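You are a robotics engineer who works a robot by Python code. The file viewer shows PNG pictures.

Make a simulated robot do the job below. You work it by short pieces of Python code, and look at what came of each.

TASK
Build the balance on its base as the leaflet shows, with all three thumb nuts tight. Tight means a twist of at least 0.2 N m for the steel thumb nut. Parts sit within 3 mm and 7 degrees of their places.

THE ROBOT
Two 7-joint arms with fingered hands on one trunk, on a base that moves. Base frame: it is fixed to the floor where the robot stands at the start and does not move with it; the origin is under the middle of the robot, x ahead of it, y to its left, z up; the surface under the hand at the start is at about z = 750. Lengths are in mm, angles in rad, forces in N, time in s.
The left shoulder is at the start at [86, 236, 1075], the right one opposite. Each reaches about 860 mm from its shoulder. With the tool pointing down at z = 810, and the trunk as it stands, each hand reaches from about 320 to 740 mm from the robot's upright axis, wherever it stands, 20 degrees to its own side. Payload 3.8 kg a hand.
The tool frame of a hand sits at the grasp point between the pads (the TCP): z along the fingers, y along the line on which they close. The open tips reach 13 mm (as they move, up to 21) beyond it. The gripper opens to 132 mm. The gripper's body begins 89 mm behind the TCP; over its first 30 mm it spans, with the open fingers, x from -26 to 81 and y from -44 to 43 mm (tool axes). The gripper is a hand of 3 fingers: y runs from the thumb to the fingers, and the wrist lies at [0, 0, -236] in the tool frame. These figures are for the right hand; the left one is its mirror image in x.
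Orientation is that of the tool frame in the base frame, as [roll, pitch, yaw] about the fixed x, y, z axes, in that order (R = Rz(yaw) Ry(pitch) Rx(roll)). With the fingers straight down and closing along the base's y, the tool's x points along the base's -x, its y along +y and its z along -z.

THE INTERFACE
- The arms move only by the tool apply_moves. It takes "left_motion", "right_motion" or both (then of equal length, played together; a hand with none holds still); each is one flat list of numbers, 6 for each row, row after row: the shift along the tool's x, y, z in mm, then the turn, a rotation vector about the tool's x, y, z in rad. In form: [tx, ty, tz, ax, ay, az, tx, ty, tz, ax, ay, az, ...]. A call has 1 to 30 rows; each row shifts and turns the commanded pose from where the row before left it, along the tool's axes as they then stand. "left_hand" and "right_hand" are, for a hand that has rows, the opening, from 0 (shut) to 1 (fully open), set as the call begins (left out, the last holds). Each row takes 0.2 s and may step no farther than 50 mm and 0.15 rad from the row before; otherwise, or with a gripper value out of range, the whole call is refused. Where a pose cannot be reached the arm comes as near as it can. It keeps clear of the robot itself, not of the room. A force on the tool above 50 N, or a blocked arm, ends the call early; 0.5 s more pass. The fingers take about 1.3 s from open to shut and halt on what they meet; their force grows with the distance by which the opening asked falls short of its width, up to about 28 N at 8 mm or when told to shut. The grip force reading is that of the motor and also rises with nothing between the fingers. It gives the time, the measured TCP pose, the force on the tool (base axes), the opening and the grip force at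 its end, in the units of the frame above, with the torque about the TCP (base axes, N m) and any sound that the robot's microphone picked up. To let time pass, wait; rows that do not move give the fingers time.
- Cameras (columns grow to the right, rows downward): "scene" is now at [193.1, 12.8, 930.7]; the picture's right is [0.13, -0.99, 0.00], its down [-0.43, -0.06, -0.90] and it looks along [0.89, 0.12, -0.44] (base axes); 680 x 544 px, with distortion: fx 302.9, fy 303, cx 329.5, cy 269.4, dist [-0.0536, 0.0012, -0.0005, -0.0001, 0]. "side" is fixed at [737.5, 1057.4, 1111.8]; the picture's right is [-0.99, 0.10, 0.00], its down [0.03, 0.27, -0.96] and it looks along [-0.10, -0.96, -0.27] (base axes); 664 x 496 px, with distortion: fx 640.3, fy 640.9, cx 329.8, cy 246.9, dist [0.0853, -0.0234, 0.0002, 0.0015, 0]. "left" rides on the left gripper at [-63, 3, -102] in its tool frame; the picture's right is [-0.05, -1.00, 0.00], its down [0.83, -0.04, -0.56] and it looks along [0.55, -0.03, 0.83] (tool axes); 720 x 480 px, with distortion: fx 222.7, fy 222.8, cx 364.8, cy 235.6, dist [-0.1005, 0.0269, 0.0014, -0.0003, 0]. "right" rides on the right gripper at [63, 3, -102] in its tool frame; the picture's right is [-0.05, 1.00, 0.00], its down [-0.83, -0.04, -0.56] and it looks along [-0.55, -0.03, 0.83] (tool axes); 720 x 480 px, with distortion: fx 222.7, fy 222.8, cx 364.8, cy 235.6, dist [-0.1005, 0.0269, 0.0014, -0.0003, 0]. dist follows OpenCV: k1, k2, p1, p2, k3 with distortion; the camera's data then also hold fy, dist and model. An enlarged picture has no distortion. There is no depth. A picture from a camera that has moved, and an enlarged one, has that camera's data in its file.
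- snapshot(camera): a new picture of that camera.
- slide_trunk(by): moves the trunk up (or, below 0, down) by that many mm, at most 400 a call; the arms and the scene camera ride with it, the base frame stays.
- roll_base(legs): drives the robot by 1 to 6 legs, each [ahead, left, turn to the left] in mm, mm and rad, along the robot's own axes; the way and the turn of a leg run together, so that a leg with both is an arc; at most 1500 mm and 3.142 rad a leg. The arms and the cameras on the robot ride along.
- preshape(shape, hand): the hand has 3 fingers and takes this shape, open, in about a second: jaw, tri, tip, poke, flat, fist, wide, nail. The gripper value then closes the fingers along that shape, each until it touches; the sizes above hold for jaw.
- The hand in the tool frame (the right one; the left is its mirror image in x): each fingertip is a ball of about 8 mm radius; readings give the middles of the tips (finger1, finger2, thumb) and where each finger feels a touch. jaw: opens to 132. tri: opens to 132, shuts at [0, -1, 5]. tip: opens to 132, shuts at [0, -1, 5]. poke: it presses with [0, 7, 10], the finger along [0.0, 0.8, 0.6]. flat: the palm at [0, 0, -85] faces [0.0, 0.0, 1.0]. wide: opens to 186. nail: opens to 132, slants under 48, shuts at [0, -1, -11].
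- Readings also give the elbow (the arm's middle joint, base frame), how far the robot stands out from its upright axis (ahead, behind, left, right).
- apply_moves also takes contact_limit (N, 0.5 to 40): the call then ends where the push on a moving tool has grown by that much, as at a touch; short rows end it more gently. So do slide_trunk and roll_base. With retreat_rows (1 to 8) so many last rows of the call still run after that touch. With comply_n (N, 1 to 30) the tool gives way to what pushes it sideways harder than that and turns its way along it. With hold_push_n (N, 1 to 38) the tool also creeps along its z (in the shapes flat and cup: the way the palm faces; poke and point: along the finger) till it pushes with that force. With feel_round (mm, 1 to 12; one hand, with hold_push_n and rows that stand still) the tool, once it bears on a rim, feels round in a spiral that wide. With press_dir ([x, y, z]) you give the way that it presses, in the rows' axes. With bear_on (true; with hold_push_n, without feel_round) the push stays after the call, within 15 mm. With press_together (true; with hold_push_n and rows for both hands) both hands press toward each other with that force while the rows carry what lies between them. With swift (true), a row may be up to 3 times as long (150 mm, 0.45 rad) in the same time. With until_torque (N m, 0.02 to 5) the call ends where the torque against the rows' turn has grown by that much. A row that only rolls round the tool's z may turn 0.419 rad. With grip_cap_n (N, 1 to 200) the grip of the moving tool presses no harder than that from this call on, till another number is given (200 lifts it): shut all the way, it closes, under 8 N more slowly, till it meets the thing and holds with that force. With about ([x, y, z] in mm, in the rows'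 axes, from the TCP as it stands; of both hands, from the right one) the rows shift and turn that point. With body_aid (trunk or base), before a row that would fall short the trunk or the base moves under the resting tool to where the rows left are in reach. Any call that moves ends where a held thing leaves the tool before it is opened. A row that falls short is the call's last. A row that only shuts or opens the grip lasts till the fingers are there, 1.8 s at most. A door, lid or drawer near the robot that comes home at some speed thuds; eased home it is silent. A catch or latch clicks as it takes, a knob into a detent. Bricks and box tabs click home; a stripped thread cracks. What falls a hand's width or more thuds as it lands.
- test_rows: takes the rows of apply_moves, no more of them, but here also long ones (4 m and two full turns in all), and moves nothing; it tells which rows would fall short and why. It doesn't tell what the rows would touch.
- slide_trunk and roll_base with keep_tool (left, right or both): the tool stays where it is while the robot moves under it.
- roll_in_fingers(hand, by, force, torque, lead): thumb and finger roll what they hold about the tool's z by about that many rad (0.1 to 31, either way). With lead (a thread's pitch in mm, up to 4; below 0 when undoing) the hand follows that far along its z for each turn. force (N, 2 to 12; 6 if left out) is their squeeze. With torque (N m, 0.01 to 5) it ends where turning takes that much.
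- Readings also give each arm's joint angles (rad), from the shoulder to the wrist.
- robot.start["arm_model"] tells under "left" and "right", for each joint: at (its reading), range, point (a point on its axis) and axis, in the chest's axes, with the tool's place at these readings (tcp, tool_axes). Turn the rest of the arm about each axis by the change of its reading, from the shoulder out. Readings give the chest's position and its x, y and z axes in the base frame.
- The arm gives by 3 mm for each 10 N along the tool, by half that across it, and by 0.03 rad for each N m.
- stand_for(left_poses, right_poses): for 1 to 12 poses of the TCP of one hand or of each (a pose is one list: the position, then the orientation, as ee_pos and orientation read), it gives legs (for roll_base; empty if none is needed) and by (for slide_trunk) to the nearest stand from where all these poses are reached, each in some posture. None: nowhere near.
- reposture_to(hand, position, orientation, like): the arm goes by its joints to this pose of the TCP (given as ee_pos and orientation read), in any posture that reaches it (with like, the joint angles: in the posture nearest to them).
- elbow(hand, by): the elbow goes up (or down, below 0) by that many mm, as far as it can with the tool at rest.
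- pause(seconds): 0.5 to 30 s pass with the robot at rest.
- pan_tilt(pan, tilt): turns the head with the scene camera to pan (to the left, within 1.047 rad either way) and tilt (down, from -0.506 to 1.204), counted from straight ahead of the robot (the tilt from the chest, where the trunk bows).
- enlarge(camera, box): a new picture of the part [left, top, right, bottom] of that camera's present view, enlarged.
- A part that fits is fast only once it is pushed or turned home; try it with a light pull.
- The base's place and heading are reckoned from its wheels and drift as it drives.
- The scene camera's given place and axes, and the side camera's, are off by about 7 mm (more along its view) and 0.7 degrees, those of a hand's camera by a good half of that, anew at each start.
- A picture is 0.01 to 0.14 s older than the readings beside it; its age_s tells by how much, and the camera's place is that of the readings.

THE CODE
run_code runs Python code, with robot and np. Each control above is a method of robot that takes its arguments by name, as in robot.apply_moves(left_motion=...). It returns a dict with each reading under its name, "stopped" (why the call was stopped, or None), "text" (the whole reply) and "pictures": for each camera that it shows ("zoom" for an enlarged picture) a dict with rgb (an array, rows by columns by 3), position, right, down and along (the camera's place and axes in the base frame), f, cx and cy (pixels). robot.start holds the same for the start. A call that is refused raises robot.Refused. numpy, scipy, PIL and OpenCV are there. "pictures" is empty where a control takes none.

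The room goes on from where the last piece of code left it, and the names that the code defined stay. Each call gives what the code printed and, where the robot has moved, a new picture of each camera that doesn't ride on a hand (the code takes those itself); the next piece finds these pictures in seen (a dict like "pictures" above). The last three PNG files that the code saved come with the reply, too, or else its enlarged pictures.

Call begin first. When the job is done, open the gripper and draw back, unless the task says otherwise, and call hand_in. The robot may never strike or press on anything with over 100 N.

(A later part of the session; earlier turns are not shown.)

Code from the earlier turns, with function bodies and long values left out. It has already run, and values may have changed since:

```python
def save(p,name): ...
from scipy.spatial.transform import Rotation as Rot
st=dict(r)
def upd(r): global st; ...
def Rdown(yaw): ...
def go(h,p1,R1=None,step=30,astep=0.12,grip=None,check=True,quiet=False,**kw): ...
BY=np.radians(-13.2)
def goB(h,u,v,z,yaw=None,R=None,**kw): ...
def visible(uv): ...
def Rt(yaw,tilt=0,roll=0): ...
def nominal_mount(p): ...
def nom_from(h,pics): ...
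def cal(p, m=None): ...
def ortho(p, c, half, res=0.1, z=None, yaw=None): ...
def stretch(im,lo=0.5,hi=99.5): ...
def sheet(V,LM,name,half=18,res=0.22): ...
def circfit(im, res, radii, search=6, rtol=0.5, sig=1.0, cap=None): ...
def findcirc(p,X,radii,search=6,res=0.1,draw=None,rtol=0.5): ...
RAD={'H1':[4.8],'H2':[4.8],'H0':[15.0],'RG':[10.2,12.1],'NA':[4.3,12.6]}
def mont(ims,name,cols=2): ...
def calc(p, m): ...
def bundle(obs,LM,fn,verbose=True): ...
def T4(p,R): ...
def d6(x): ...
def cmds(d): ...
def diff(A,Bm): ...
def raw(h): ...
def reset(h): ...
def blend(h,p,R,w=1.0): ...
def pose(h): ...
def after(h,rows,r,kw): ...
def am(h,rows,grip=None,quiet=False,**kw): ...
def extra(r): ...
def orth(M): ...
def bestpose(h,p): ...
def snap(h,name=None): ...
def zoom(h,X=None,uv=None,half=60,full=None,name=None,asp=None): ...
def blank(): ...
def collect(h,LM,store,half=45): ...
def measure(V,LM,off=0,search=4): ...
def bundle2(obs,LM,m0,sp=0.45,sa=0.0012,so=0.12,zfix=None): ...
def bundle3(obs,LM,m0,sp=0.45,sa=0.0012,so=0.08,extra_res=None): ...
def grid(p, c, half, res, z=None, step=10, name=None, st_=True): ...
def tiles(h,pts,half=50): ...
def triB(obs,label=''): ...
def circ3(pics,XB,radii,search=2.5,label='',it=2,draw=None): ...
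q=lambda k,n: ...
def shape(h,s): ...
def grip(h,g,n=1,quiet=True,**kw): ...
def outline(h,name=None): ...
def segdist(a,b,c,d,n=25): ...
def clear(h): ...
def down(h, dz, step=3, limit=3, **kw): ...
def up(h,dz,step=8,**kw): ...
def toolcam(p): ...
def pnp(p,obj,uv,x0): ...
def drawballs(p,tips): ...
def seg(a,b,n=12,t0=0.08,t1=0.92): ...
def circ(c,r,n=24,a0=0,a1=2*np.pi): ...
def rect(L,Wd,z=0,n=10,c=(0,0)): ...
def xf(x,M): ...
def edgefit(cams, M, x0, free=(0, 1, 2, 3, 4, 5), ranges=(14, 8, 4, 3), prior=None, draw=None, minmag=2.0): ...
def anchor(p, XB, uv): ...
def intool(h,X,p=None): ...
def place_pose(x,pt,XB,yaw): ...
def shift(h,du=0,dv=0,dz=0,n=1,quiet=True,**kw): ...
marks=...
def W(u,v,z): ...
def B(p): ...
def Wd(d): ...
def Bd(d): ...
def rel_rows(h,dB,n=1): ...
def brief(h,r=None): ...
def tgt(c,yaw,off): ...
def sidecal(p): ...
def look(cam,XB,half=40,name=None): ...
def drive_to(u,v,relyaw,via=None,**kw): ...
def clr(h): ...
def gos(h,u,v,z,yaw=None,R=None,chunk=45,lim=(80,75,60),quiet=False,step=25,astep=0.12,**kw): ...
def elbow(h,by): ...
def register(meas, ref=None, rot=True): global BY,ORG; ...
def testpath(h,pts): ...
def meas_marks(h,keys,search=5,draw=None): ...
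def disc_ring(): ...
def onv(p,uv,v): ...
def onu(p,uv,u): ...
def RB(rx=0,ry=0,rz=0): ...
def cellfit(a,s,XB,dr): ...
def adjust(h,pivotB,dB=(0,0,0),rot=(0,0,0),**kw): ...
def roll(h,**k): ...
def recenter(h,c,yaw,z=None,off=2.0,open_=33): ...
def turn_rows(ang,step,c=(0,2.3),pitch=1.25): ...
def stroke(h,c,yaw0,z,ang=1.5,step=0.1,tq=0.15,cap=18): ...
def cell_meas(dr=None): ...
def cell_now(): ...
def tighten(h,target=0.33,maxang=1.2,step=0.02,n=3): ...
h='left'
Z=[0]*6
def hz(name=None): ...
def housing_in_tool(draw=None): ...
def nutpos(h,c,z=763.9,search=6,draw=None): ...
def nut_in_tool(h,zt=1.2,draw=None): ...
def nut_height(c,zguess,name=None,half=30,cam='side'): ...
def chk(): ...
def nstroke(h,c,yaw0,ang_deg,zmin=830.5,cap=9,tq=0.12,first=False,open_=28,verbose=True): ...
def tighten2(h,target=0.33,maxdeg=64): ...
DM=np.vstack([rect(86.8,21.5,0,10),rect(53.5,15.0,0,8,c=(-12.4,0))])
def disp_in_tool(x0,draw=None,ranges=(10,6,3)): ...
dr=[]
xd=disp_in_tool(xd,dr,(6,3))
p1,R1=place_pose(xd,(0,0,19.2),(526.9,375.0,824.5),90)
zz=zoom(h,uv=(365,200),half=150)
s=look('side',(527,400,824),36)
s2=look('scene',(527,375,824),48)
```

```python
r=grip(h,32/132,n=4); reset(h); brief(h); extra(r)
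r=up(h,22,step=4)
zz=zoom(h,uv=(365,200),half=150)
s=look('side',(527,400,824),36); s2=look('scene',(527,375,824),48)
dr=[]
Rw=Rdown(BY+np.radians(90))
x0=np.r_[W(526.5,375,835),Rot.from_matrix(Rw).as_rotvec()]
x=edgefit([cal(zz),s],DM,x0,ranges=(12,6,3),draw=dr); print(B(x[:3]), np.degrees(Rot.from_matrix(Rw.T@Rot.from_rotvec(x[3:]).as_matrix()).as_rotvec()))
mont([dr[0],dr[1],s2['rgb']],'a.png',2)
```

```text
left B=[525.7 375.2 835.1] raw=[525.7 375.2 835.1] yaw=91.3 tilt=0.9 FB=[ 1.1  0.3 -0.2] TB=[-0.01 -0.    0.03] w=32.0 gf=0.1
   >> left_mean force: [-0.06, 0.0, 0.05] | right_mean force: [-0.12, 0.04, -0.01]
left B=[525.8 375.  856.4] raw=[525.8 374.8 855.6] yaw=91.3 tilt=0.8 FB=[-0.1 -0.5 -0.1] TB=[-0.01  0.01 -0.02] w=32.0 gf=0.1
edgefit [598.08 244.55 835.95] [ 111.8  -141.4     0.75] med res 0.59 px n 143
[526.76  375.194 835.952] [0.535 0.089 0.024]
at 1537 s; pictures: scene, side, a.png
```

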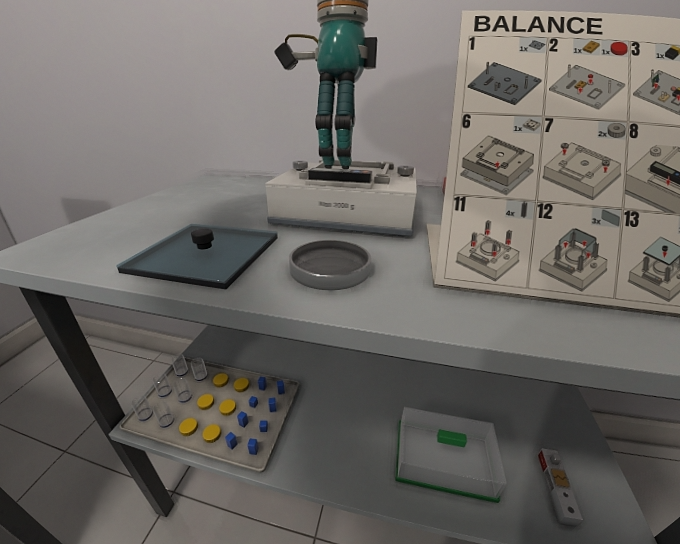

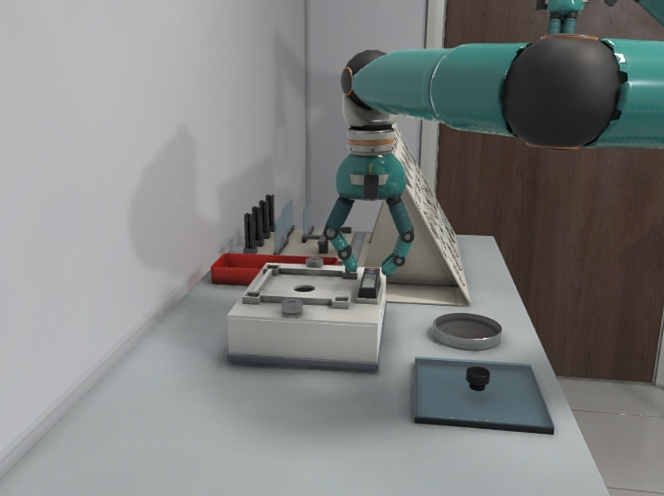

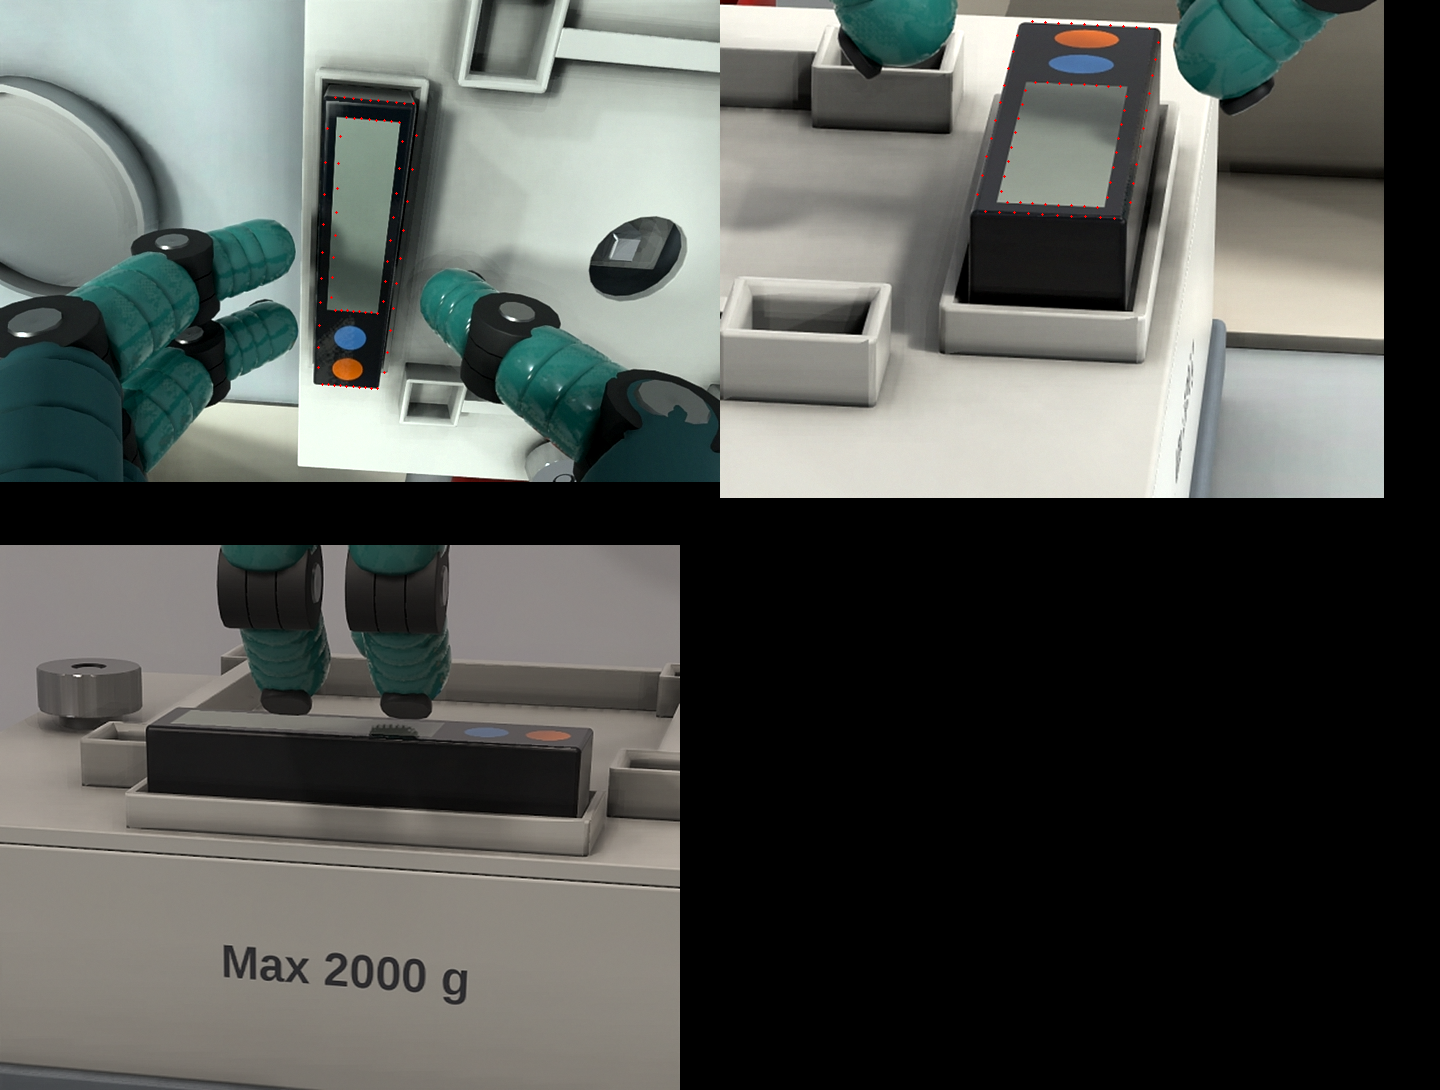

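```python
print('frame foot',onv(s,(941-720,353),422.1),onv(s,(1143-720,361),422.1),'display top',onv(s,(972-720,213),418.5),onv(s,(1127-720,218),418.5))
r=grip(h,4/132,n=4,grip_cap_n=5)
r=goB(h,526.5,377.5,855,90,step=4,quiet=True)
r=down(h,8,step=1,limit=3)
z0=B(raw(h)[0])[2]
for F in (6,12,18):
    r=am(h,[Z]*6,hold_push_n=F); print(st.get('left_touch'))
    s=look('side',(527,400,824),36)
    x=edgefit([s],DM,x0,free=(0,2),ranges=(12,6,3)); print(F,B(x[:3]))
    if 'heard' in r['text']: break
r=up(h,20,step=3)
s=look('side',(527,400,824),36); x=edgefit([s],DM,x0,free=(0,2),ranges=(12,6,3)); print(B(x[:3])); s2=look('scene',(527,375,824),48)
mont([s['rgb'],s2['rgb']],'a.png',2)
```

```text
frame foot [541.337 422.1   815.835] [513.081 422.1   816.132] display top [537.608 418.5   835.522] [515.985 418.5   835.849]
left B=[526.7 377.4 850.6] raw=[526.7 377.4 850.6] yaw=90.4 tilt=0.5 FB=[-0.3  0.2  2.3] TB=[-0.01  0.01 -0.01] w=4.7 gf=0.1 STOP
   >> left_touch: [[-10.8, 7.7, 14.7], [12.5, 8.1, 13.7], -] | heard: snap | stopped in row 8 (left hand): the force on the tool changed by as much as was asked; the commanded pose now lies on the row's line, as far along as the tool got
left B=[526.5 377.3 850.2] raw=[526.5 377.3 850.2] yaw=90.4 tilt=0.5 FB=[0.2 0.5 6.3] TB=[0.02 0.07 0.  ] w=5.0 gf=0.1
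   >> left_mean force: [0.01, 0.88, 5.45] | left_touch: [[-10.7, 7.9, 14.0], [11.9, 8.5, 13.7], -] | right_mean force: [0.01, 0.0, 0.25]
[[-10.7, 7.9, 14.0], [11.9, 8.5, 13.7], None]
edgefit [598.61 244.42 835.78] [ 111.67 -141.18   -0.  ] med res 0.67 px n 57
6 [527.302 375.19  835.776]
left B=[526.4 377.3 850.1] raw=[526.4 377.3 850.1] yaw=90.5 tilt=0.3 FB=[ 0.3  1.2 12.4] TB=[-0.01  0.13  0.  ] w=5.1 gf=0.2
   >> left_mean force: [0.0, 1.76, 10.71] | left_touch: [[-10.3, 8.8, 13.7], [11.4, 7.4, 13.4], -] | right_mean force: [0.02, -0.26, 0.05]
[[-10.3, 8.8, 13.7], [11.4, 7.4, 13.4], None]
edgefit [598.61 244.42 835.79] [ 111.67 -141.18   -0.  ] med res 0.73 px n 59
12 [527.309 375.191 835.786]
left B=[527.8 376.9 849. ] raw=[527.8 376.9 849. ] yaw=90.5 tilt=0.3 FB=[-0.8  3.2 18.7] TB=[0.16 0.14 0.03] w=5.0 gf=0.1
   >> left_mean force: [-0.51, 2.73, 17.36] | left_touch: [[-11.3, 8.3, 14.0], [12.1, 8.2, 13.9], -] | right_mean force: [-0.11, -0.11, 0.26]
[[-11.3, 8.3, 14.0], [12.1, 8.2, 13.9], None]
edgefit [598.59 244.42 835.81] [ 111.67 -141.18   -0.  ] med res 0.69 px n 57
18 [527.291 375.187 835.808]
  (pose filter reset: off by 8.8 mm 0.003 rad)
left B=[526.2 378.1 860.4] raw=[526.2 378.1 860.4] yaw=90.5 tilt=0.4 FB=[ 0.4 -0.9  0.6] TB=[-0.04  0.    0.01] w=4.9 gf=0.0
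edgefit [598.6  244.42 835.88] [ 111.67 -141.18   -0.  ] med res 0.48 px n 66
[527.293 375.188 835.878]
at 1549 s; pictures: scene, side, a.png
```

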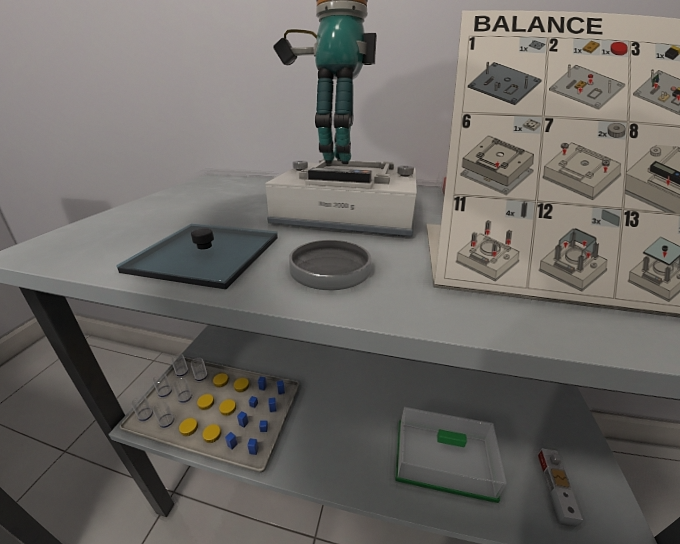

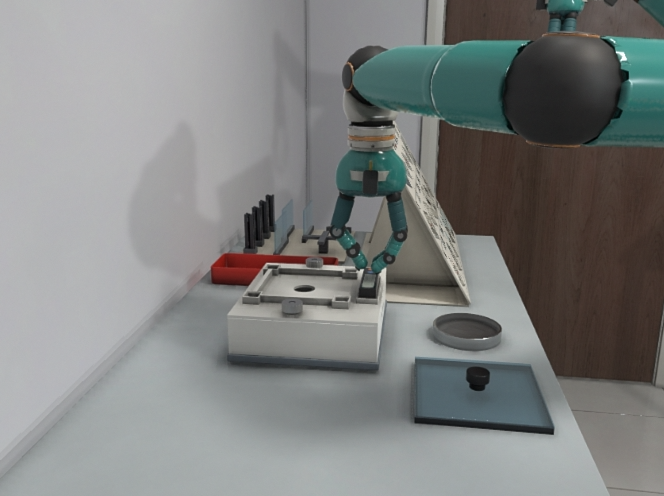

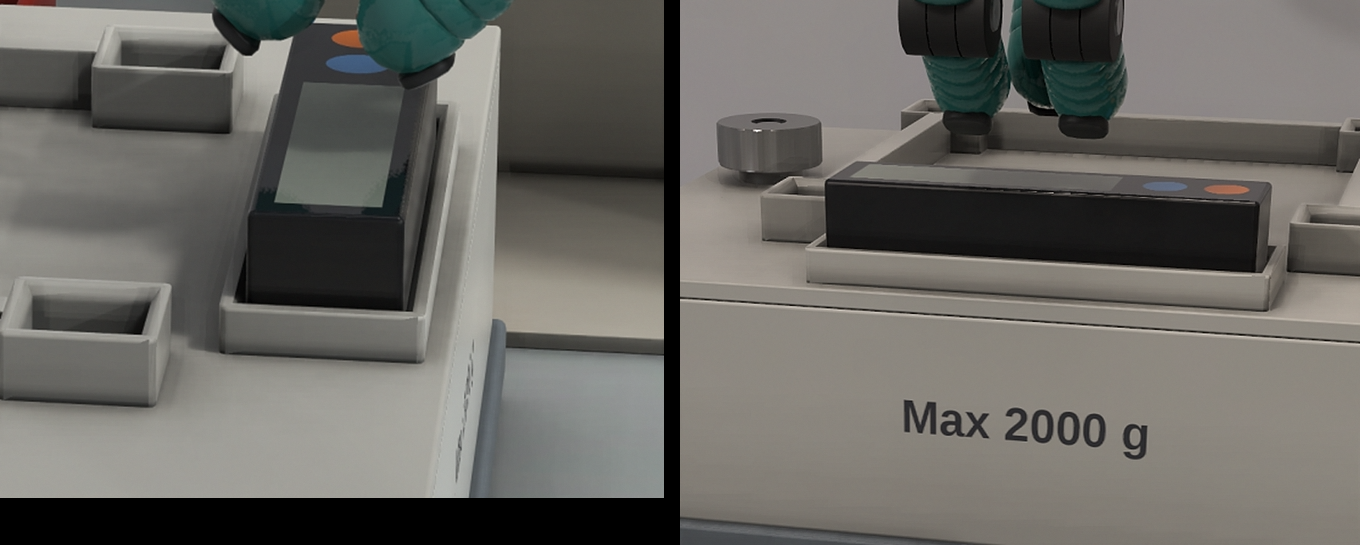

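```python
r=shape(h,'jaw'); r=grip(h,1.0,n=3,grip_cap_n=200)
r=gos(h,560,375,900,0,quiet=True)
r=gos(h,575,375,880,0)
HZ1=zoom(h,X=W(616.6,374.75,822),half=150)
g=grid(HZ1,(616.6,374.75,826),(80,80),0.17,name='a.png')
zp=zoom(h,X=W(616.6,374.75,810),half=40)
g2=grid(zp,(616.6,374.75,808),(20,20),0.07,step=5,name='b.png')
marks['NL']=(616.7,464.6,829.7); marks['NR']=(616.6,284.7,829.7); RAD['NL']=RAD['NR']=[4.35,12.55]; marks['HB']=(616.6,374.75,815.8)
D=[]; m=meas_marks(h,['NL','NR','HB'],draw=D); print({k:B(v).round(2) for k,v in m.items()})
```

```text
left B=[575. 375. 880.] raw=[574.7 375.  879.9] yaw=0.0 tilt=0.2 FB=[ 0.3 -0.1 -0.6] TB=[-0.03  0.01 -0.01] w=131.9 gf=0.2
   min clearance [391. 173. 143.] now [391. 173. 143.] elbow [ 370.  589. 1089.]
{'NL': array([616.56, 465.19, 829.7 ]), 'NR': array([615.84, 284.89, 829.7 ]), 'HB': array([616.41, 375.53, 815.8 ])}
at 1556 s; pictures: scene, side, a.png, b.png
```

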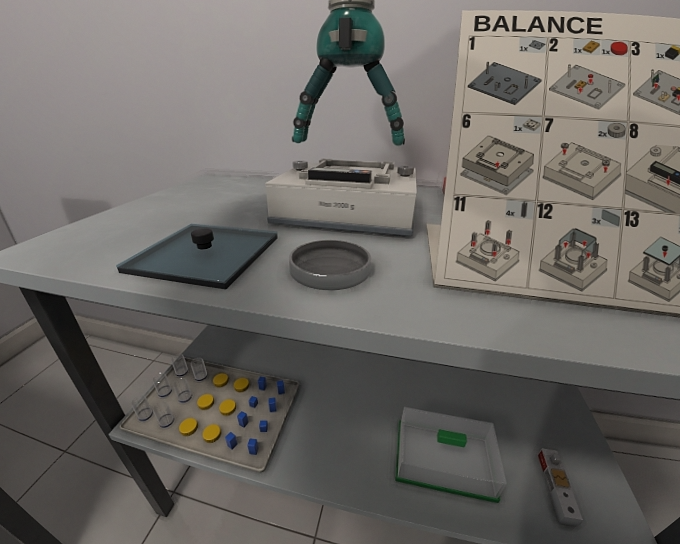

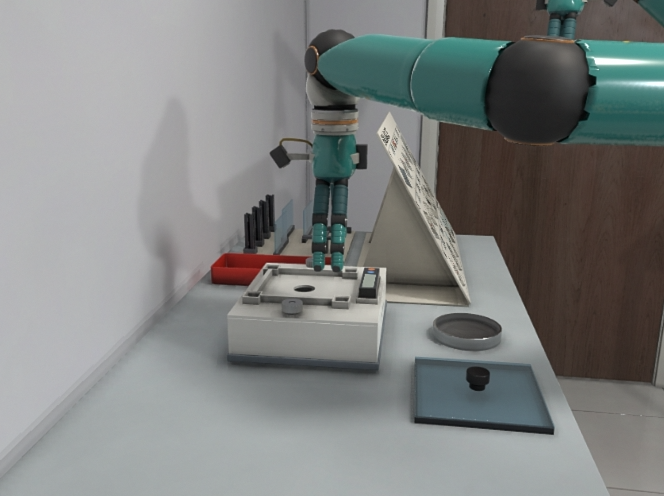

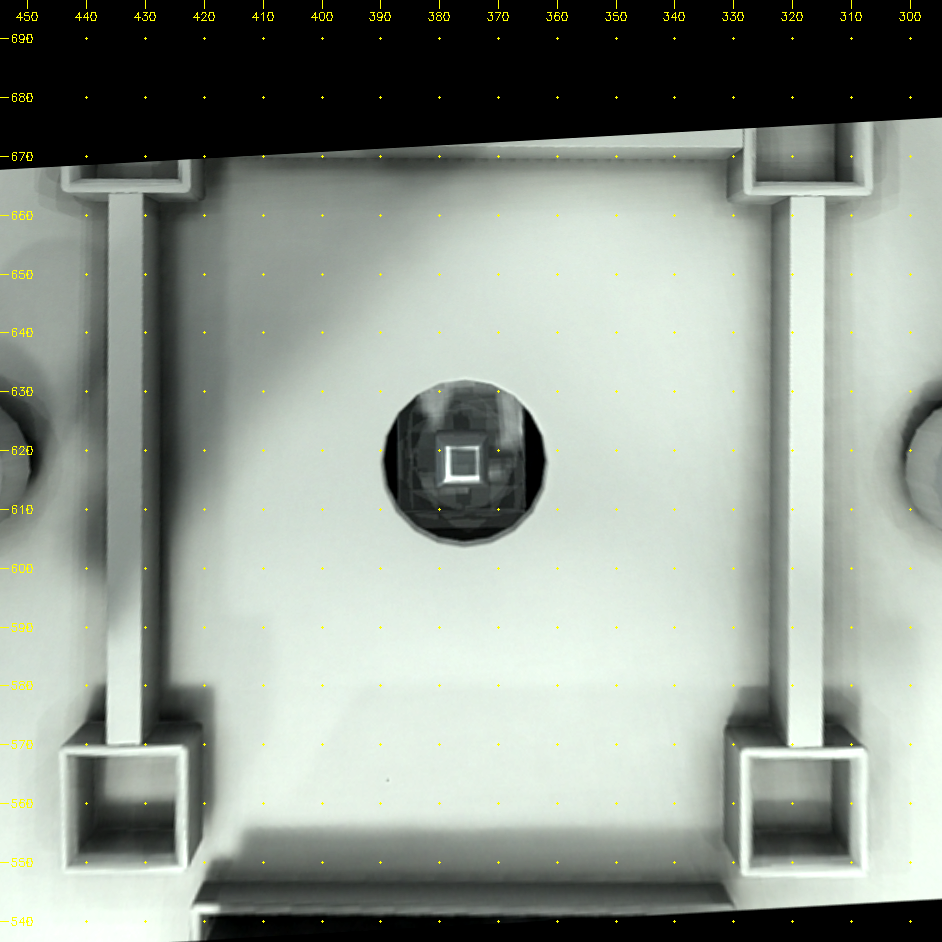

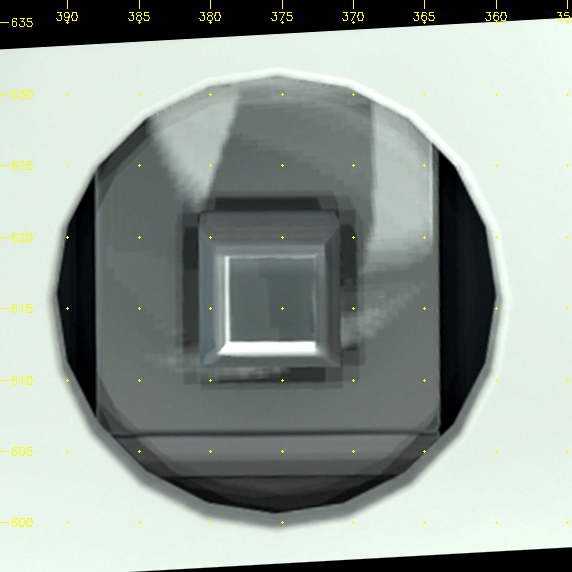

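```python
r=gos(h,470,375,880,0,quiet=True)
r=gos(h,385,360,850,0,quiet=True)
PZ=zoom(h,X=W(395,358,765),half=110)
g=grid(PZ,(395,358,766),(55,55),0.2)
sp=look('side',(395,358,760),45)
r=gos(h,390,515,860,0,quiet=True)
LZ=zoom(h,X=W(402,516,765),half=150)
g2=grid(LZ,(402,516,758),(80,80),0.29)
sl=look('side',(402,530,762),85)
mont([g,sp['rgb'],g2,sl['rgb']],'a.png',2)
```

```text
at 1565 s; pictures: scene, side, a.png
```

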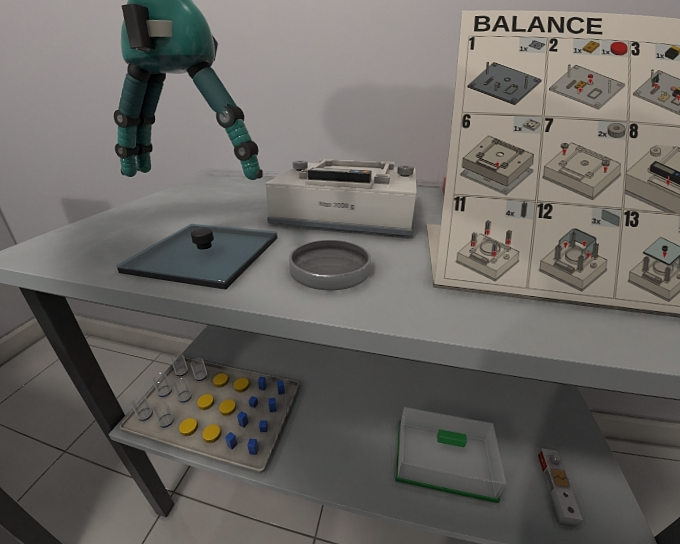

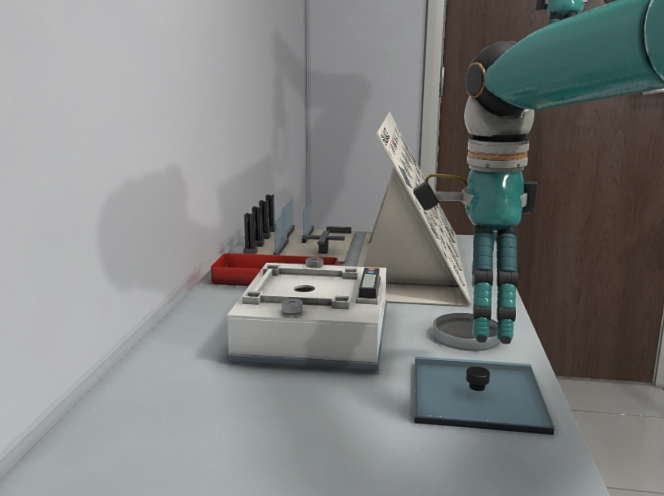

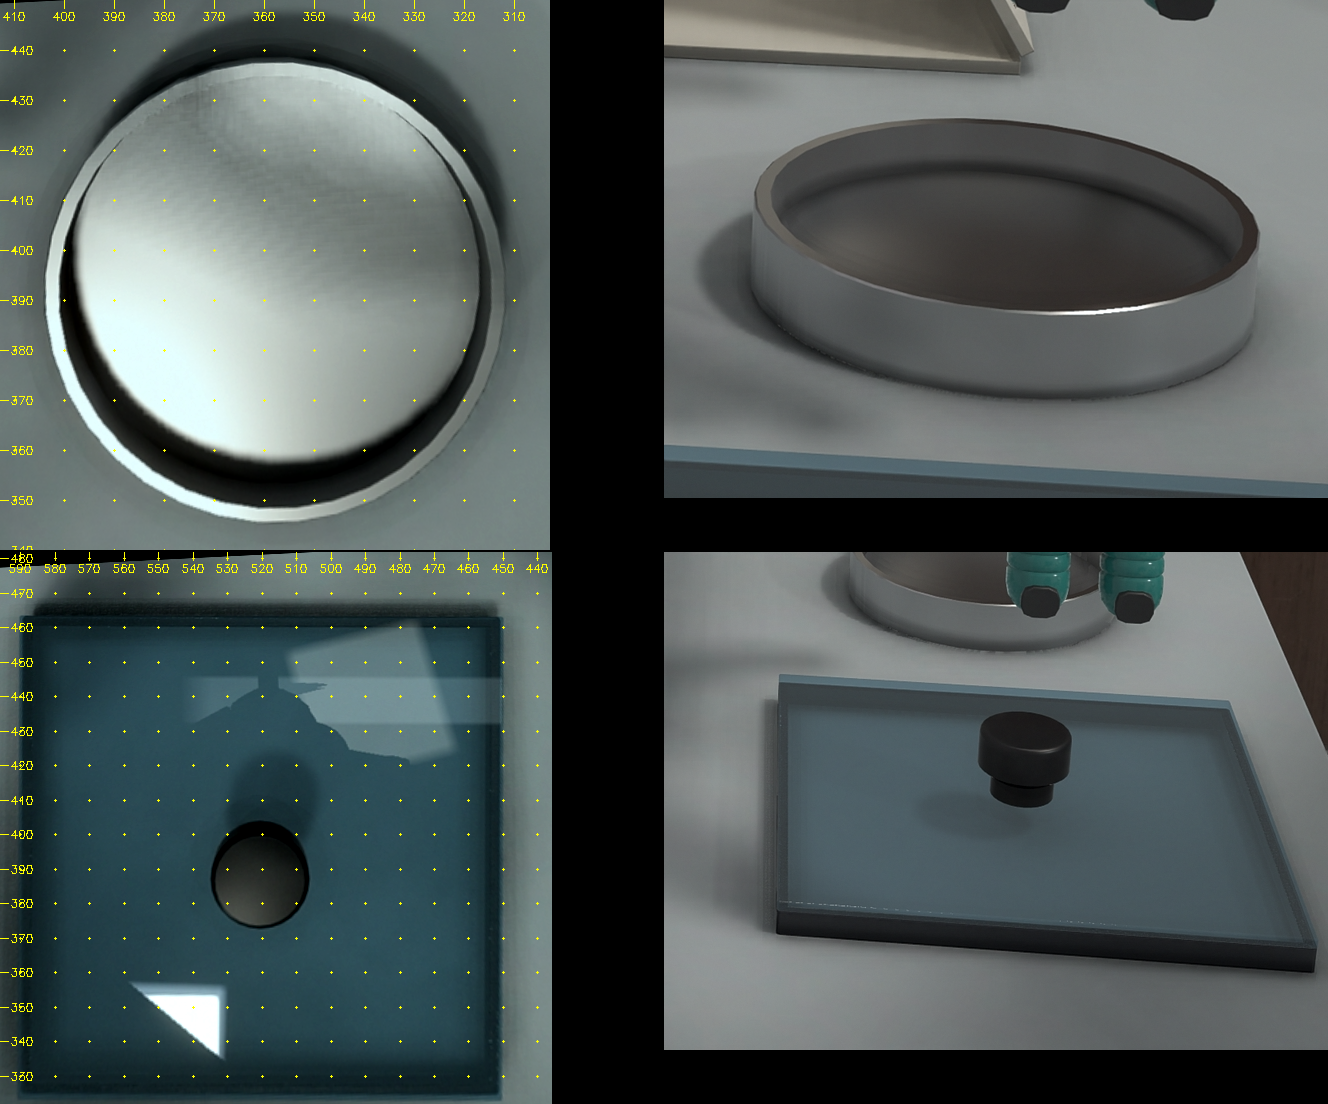

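```python
r=grip(h,0.2,n=1)
r=gos(h,340,583,960,0,quiet=True)
r=gos(h,320,583,1060,0)
brief('right')
r=drive_to(74,255,15)
brief('left'); brief('right'); print(clear('right'), st['stands out'])
r=upd(robot.pan_tilt(pan=0.0,tilt=0.5))
```

```text
left B=[ 319.8  583.  1060.1] raw=[ 317.7  582.8 1061.1] yaw=0.0 tilt=0.2 FB=[-0.   0.5  0.7] TB=[ 0.01  0.02 -0.01] w=26.3 gf=0.2
   min clearance [531. 450. 397.] now [531. 490. 405.] elbow [ 121.  782. 1191.]
right B=[ 235.5    1.4 1091.7] raw=[ 234.9    1.6 1092. ] yaw=-14.9 tilt=0.2 FB=[ 0.3 -0.1  0.4] TB=[ 0.02  0.   -0.02] w=24.5 gf=0.0
base [ 79.804 255.191] rel heading 15.090586169905157 None
left B=[ 276.6  719.8 1060.5] raw=[ 276.6  719.8 1060.5] yaw=30.4 tilt=0.3 FB=[-0.2 -0.5  0.1] TB=[-0.    0.01  0.01] w=26.3 gf=0.0
right B=[ 497.1  176.8 1091.5] raw=[ 497.1  176.8 1091.5] yaw=15.2 tilt=0.2 FB=[-0.4  0.6  0.1] TB=[-0.03 -0.01  0.  ] w=24.5 gf=0.0
leaflet top to axes: upper arm 246 forearm 259 hand 80; elbow [ 440. -109. 1261.] [429.0, 280.0, 614.0, 517.0]
at 1576 s; pictures: scene, side
```

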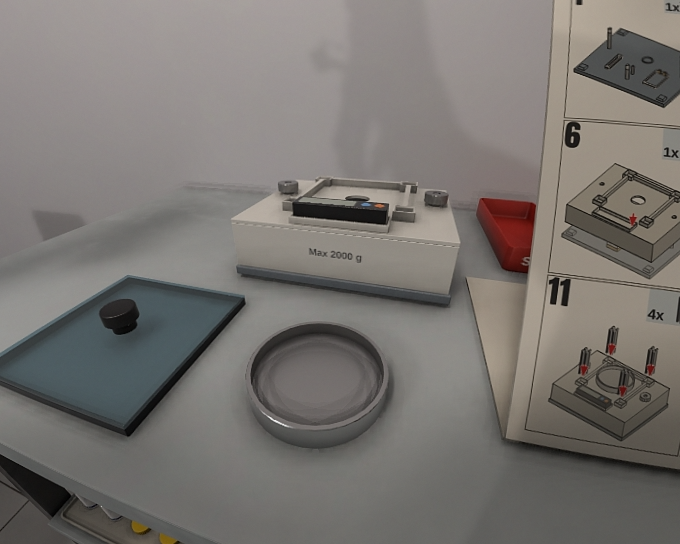

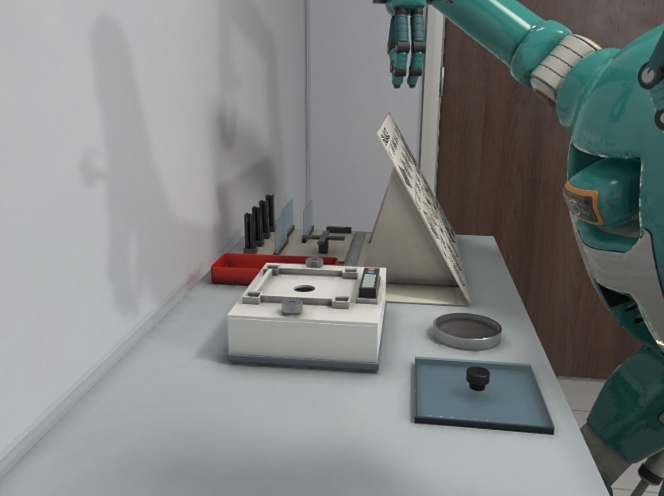

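```python
h='right'
r=gos(h,660,200,1085,0,quiet=True)
r=gos(h,670,375,1000,0,quiet=True)
r=grip(h,1.0,n=1,grip_cap_n=200)
r=gos(h,660,375,900,0)
D=[]; m=meas_marks(h,['NL','NR','HB'],draw=D); print({k:B(v).round(2) for k,v in m.items()})
mont(D,'a.png',3); snap(h,'b.png');
```

```text
right B=[660. 375. 900.] raw=[659.5 375.6 899.6] yaw=-0.0 tilt=0.2 FB=[-0.3  0.2  0.5] TB=[0.   0.   0.01] w=131.4 gf=0.1
   min clearance [155. 155. 188.] now [155. 155. 188.] elbow [ 531.  107. 1182.]
{'NL': array([617.24, 464.88, 829.7 ]), 'NR': array([616.17, 285.26, 829.7 ]), 'HB': array([617.06, 375.63, 815.8 ])}
at 1588 s; pictures: scene, side, a.png, b.png
```

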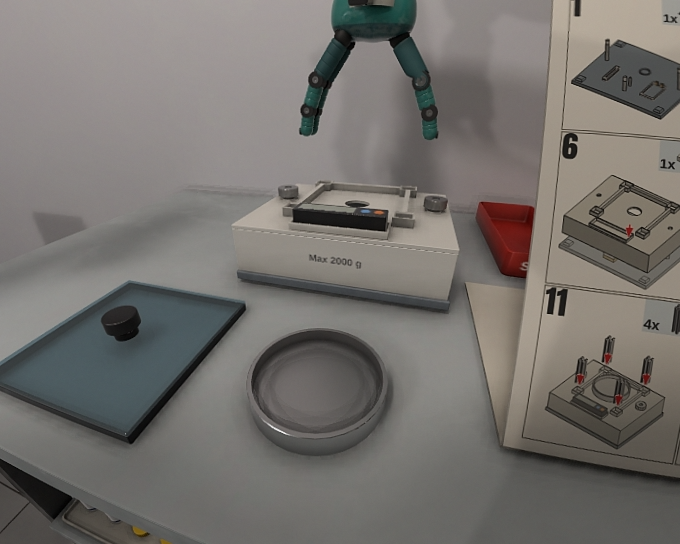

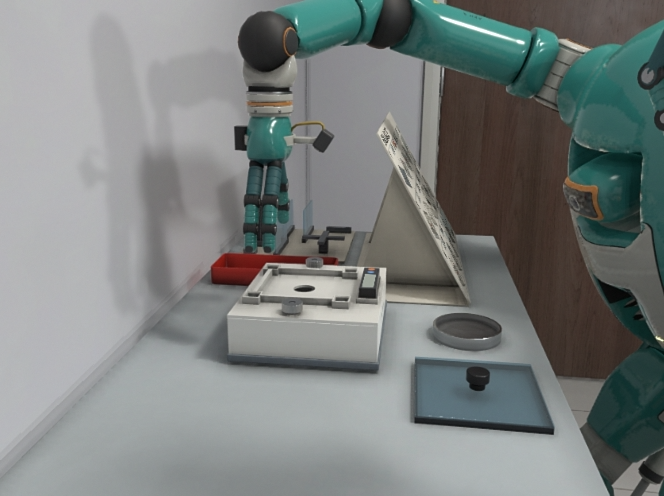

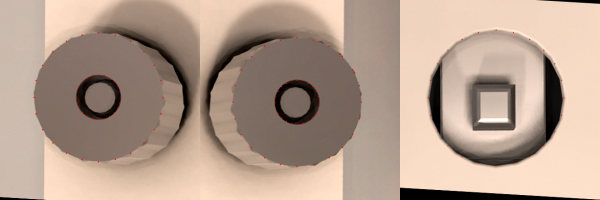

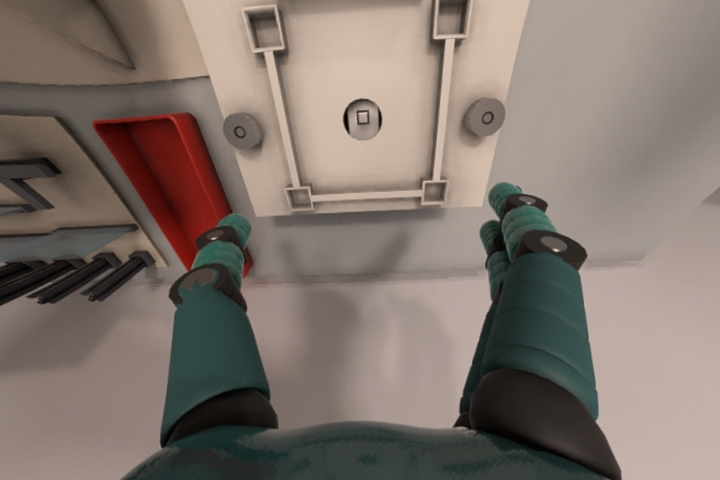

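```python
r=gos(h,680,375,950,0,quiet=True)
r=gos(h,690,60,950,0)
R1=snap(h,'a.png')
RZ1=zoom(h,X=W(700,-20,770),half=170)
r=gos(h,690,-50,950,0)
R2=snap(h,'b.png')
RZ2=zoom(h,X=W(700,-50,770),half=170,name='c.png')
```

```text
right B=[690.  60. 950.] raw=[690.   60.3 950.5] yaw=-0.0 tilt=0.3 FB=[-0.1  1.   0.2] TB=[-0.01 -0.    0.01] w=131.4 gf=0.0
   min clearance [171. 174. 156.] now [189. 174. 161.] elbow [ 462. -135. 1196.]
right B=[690.  -50.1 950.1] raw=[689.6 -51.7 951.5] yaw=-0.0 tilt=0.2 FB=[ 0.1 -0.1 -0.1] TB=[-0.02  0.04 -0.02] w=131.4 gf=0.1
   min clearance [190. 167. 160.] now [198. 167. 160.] elbow [ 420. -182. 1184.]
at 1599 s; pictures: scene, side, a.png, b.png, c.png
```

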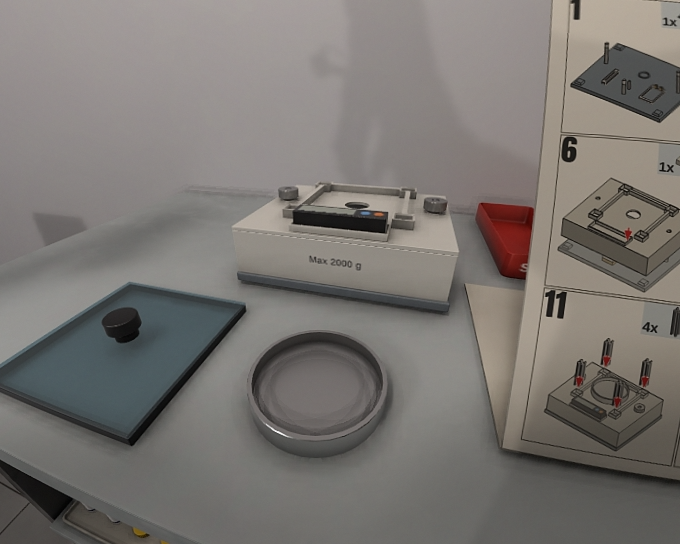

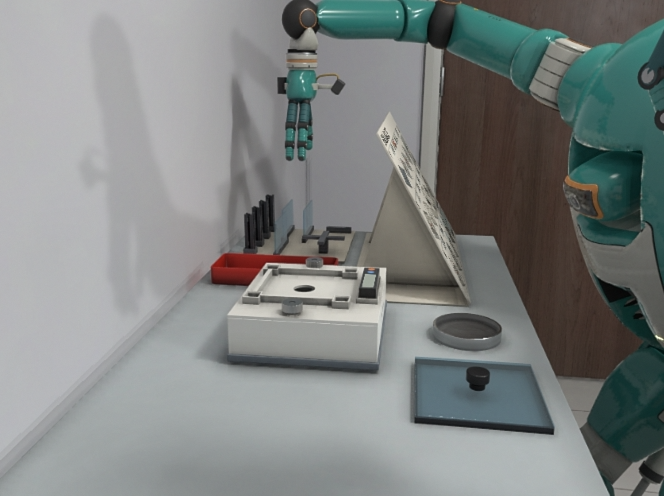

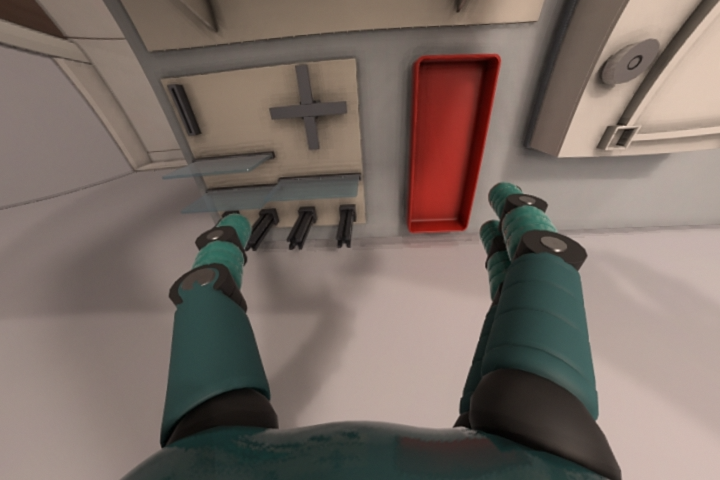

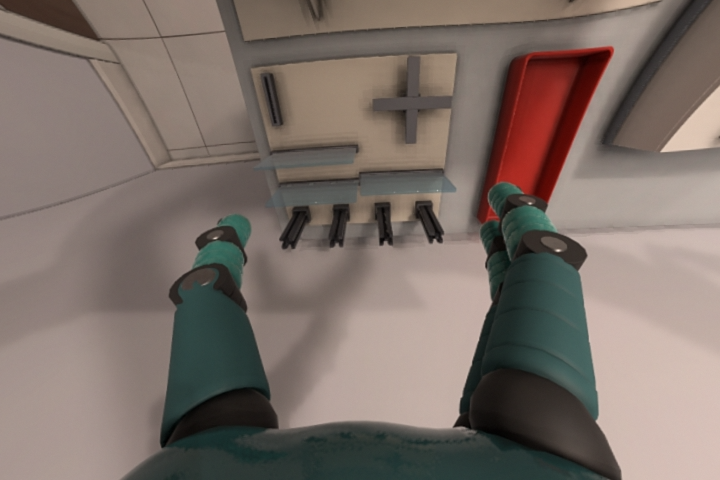

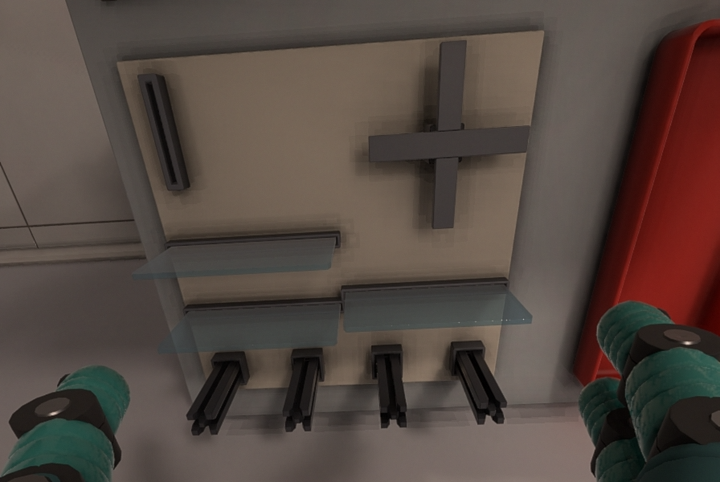

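```python
a=zoom(h,uv=(412,103),half=70); b=zoom(h,uv=(310,222),half=50); c=zoom(h,uv=(410,220),half=50); s=look('side',(700,-30,790),65)
mont([a['rgb'],s['rgb'],b['rgb'],c['rgb']],'a.png',2)
SPa,PZa,PZb=a,b,c
r=upd(robot.pan_tilt(pan=-0.85,tilt=0.3))
p=robot.snapshot(camera='scene')['pictures']['scene']; save(p,'b.png')
```

```text
at 1600 s; pictures: scene, side, a.png, b.png
```

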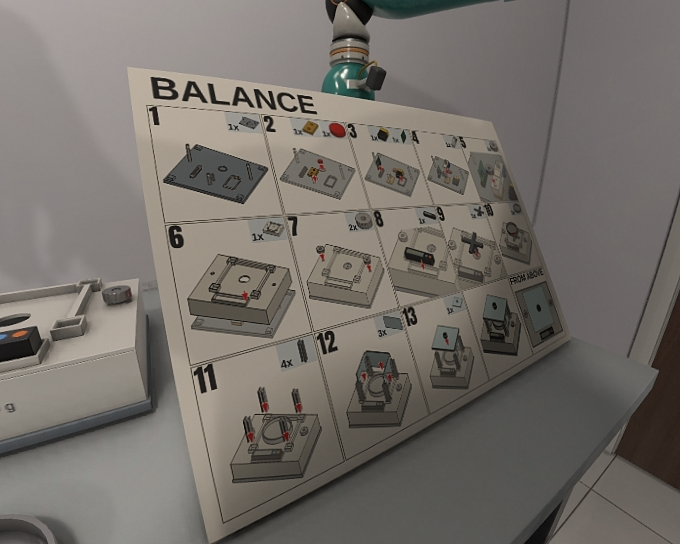

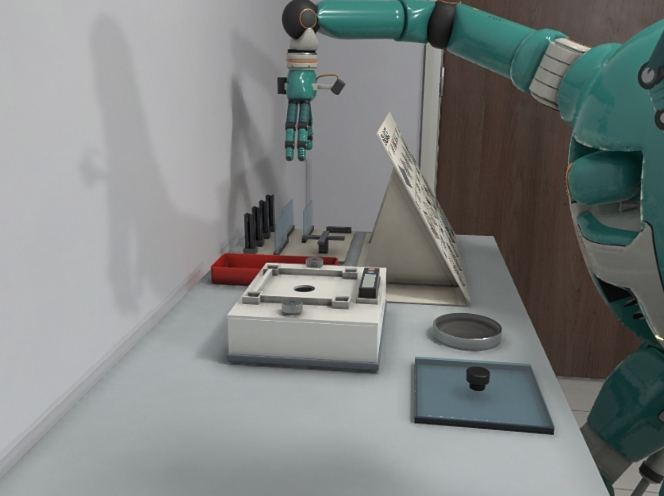

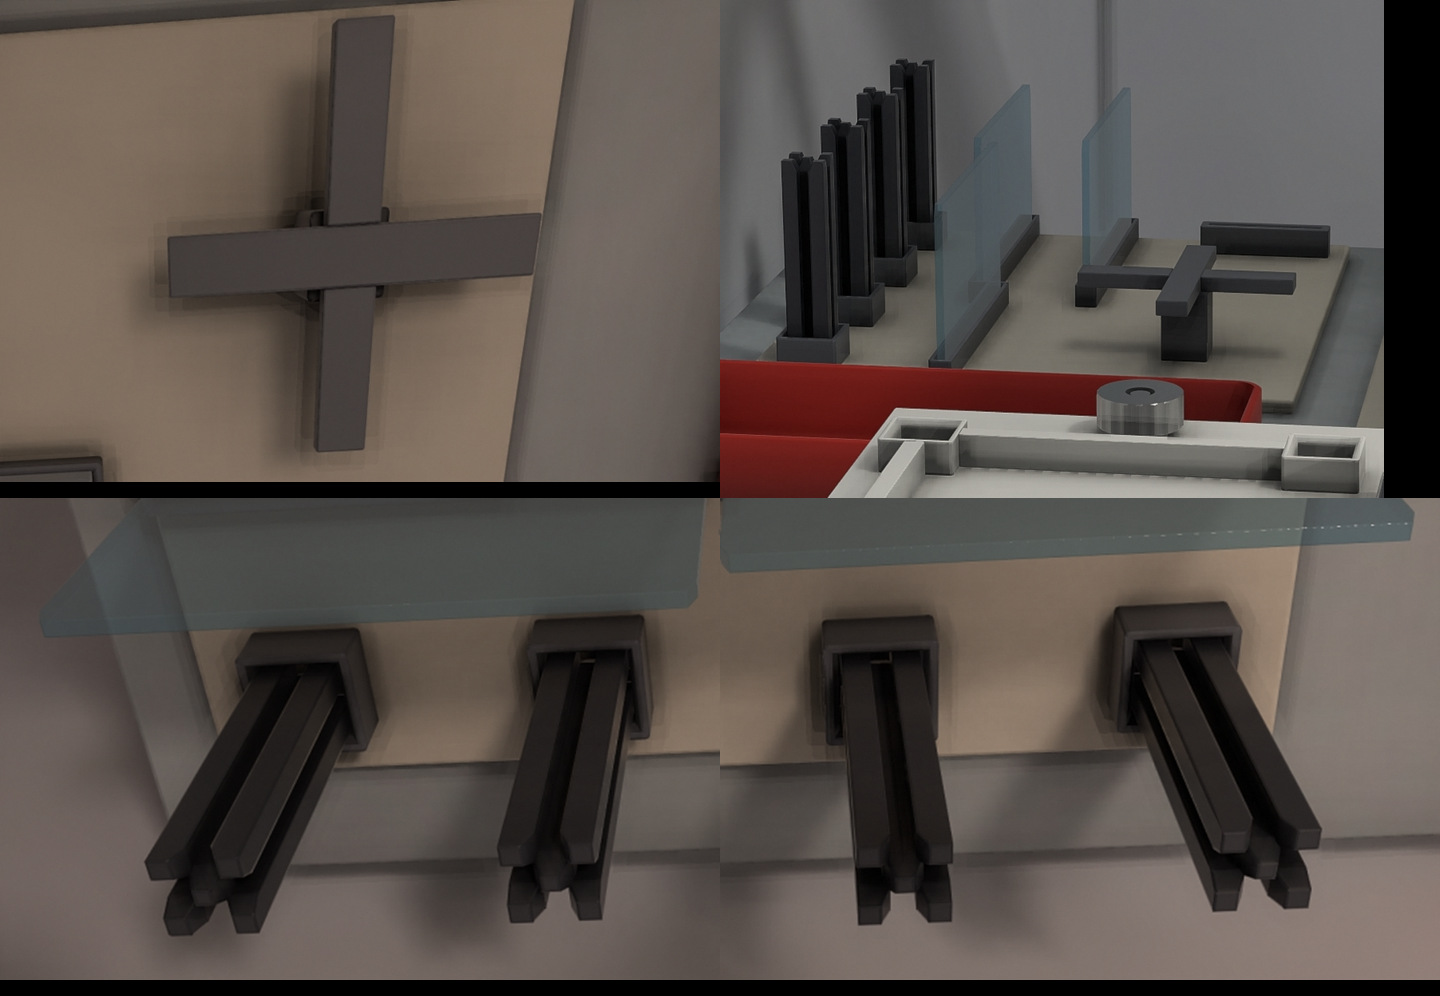

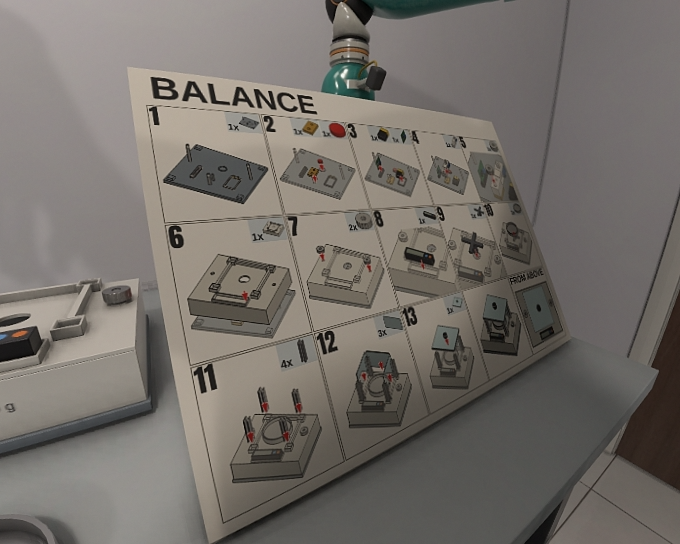

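```python
a=zoom('scene',uv=(488,245),half=55); b=zoom('scene',uv=(270,420),half=85); c=zoom('scene',uv=(378,380),half=65); d=zoom('scene',uv=(500,330),half=80)
mont([a['rgb'],b['rgb'],c['rgb'],d['rgb']],'a.png',2)
r=upd(robot.pan_tilt(pan=0.0,tilt=0.4))
```

```text
at 1602 s; pictures: scene, side, a.png
```

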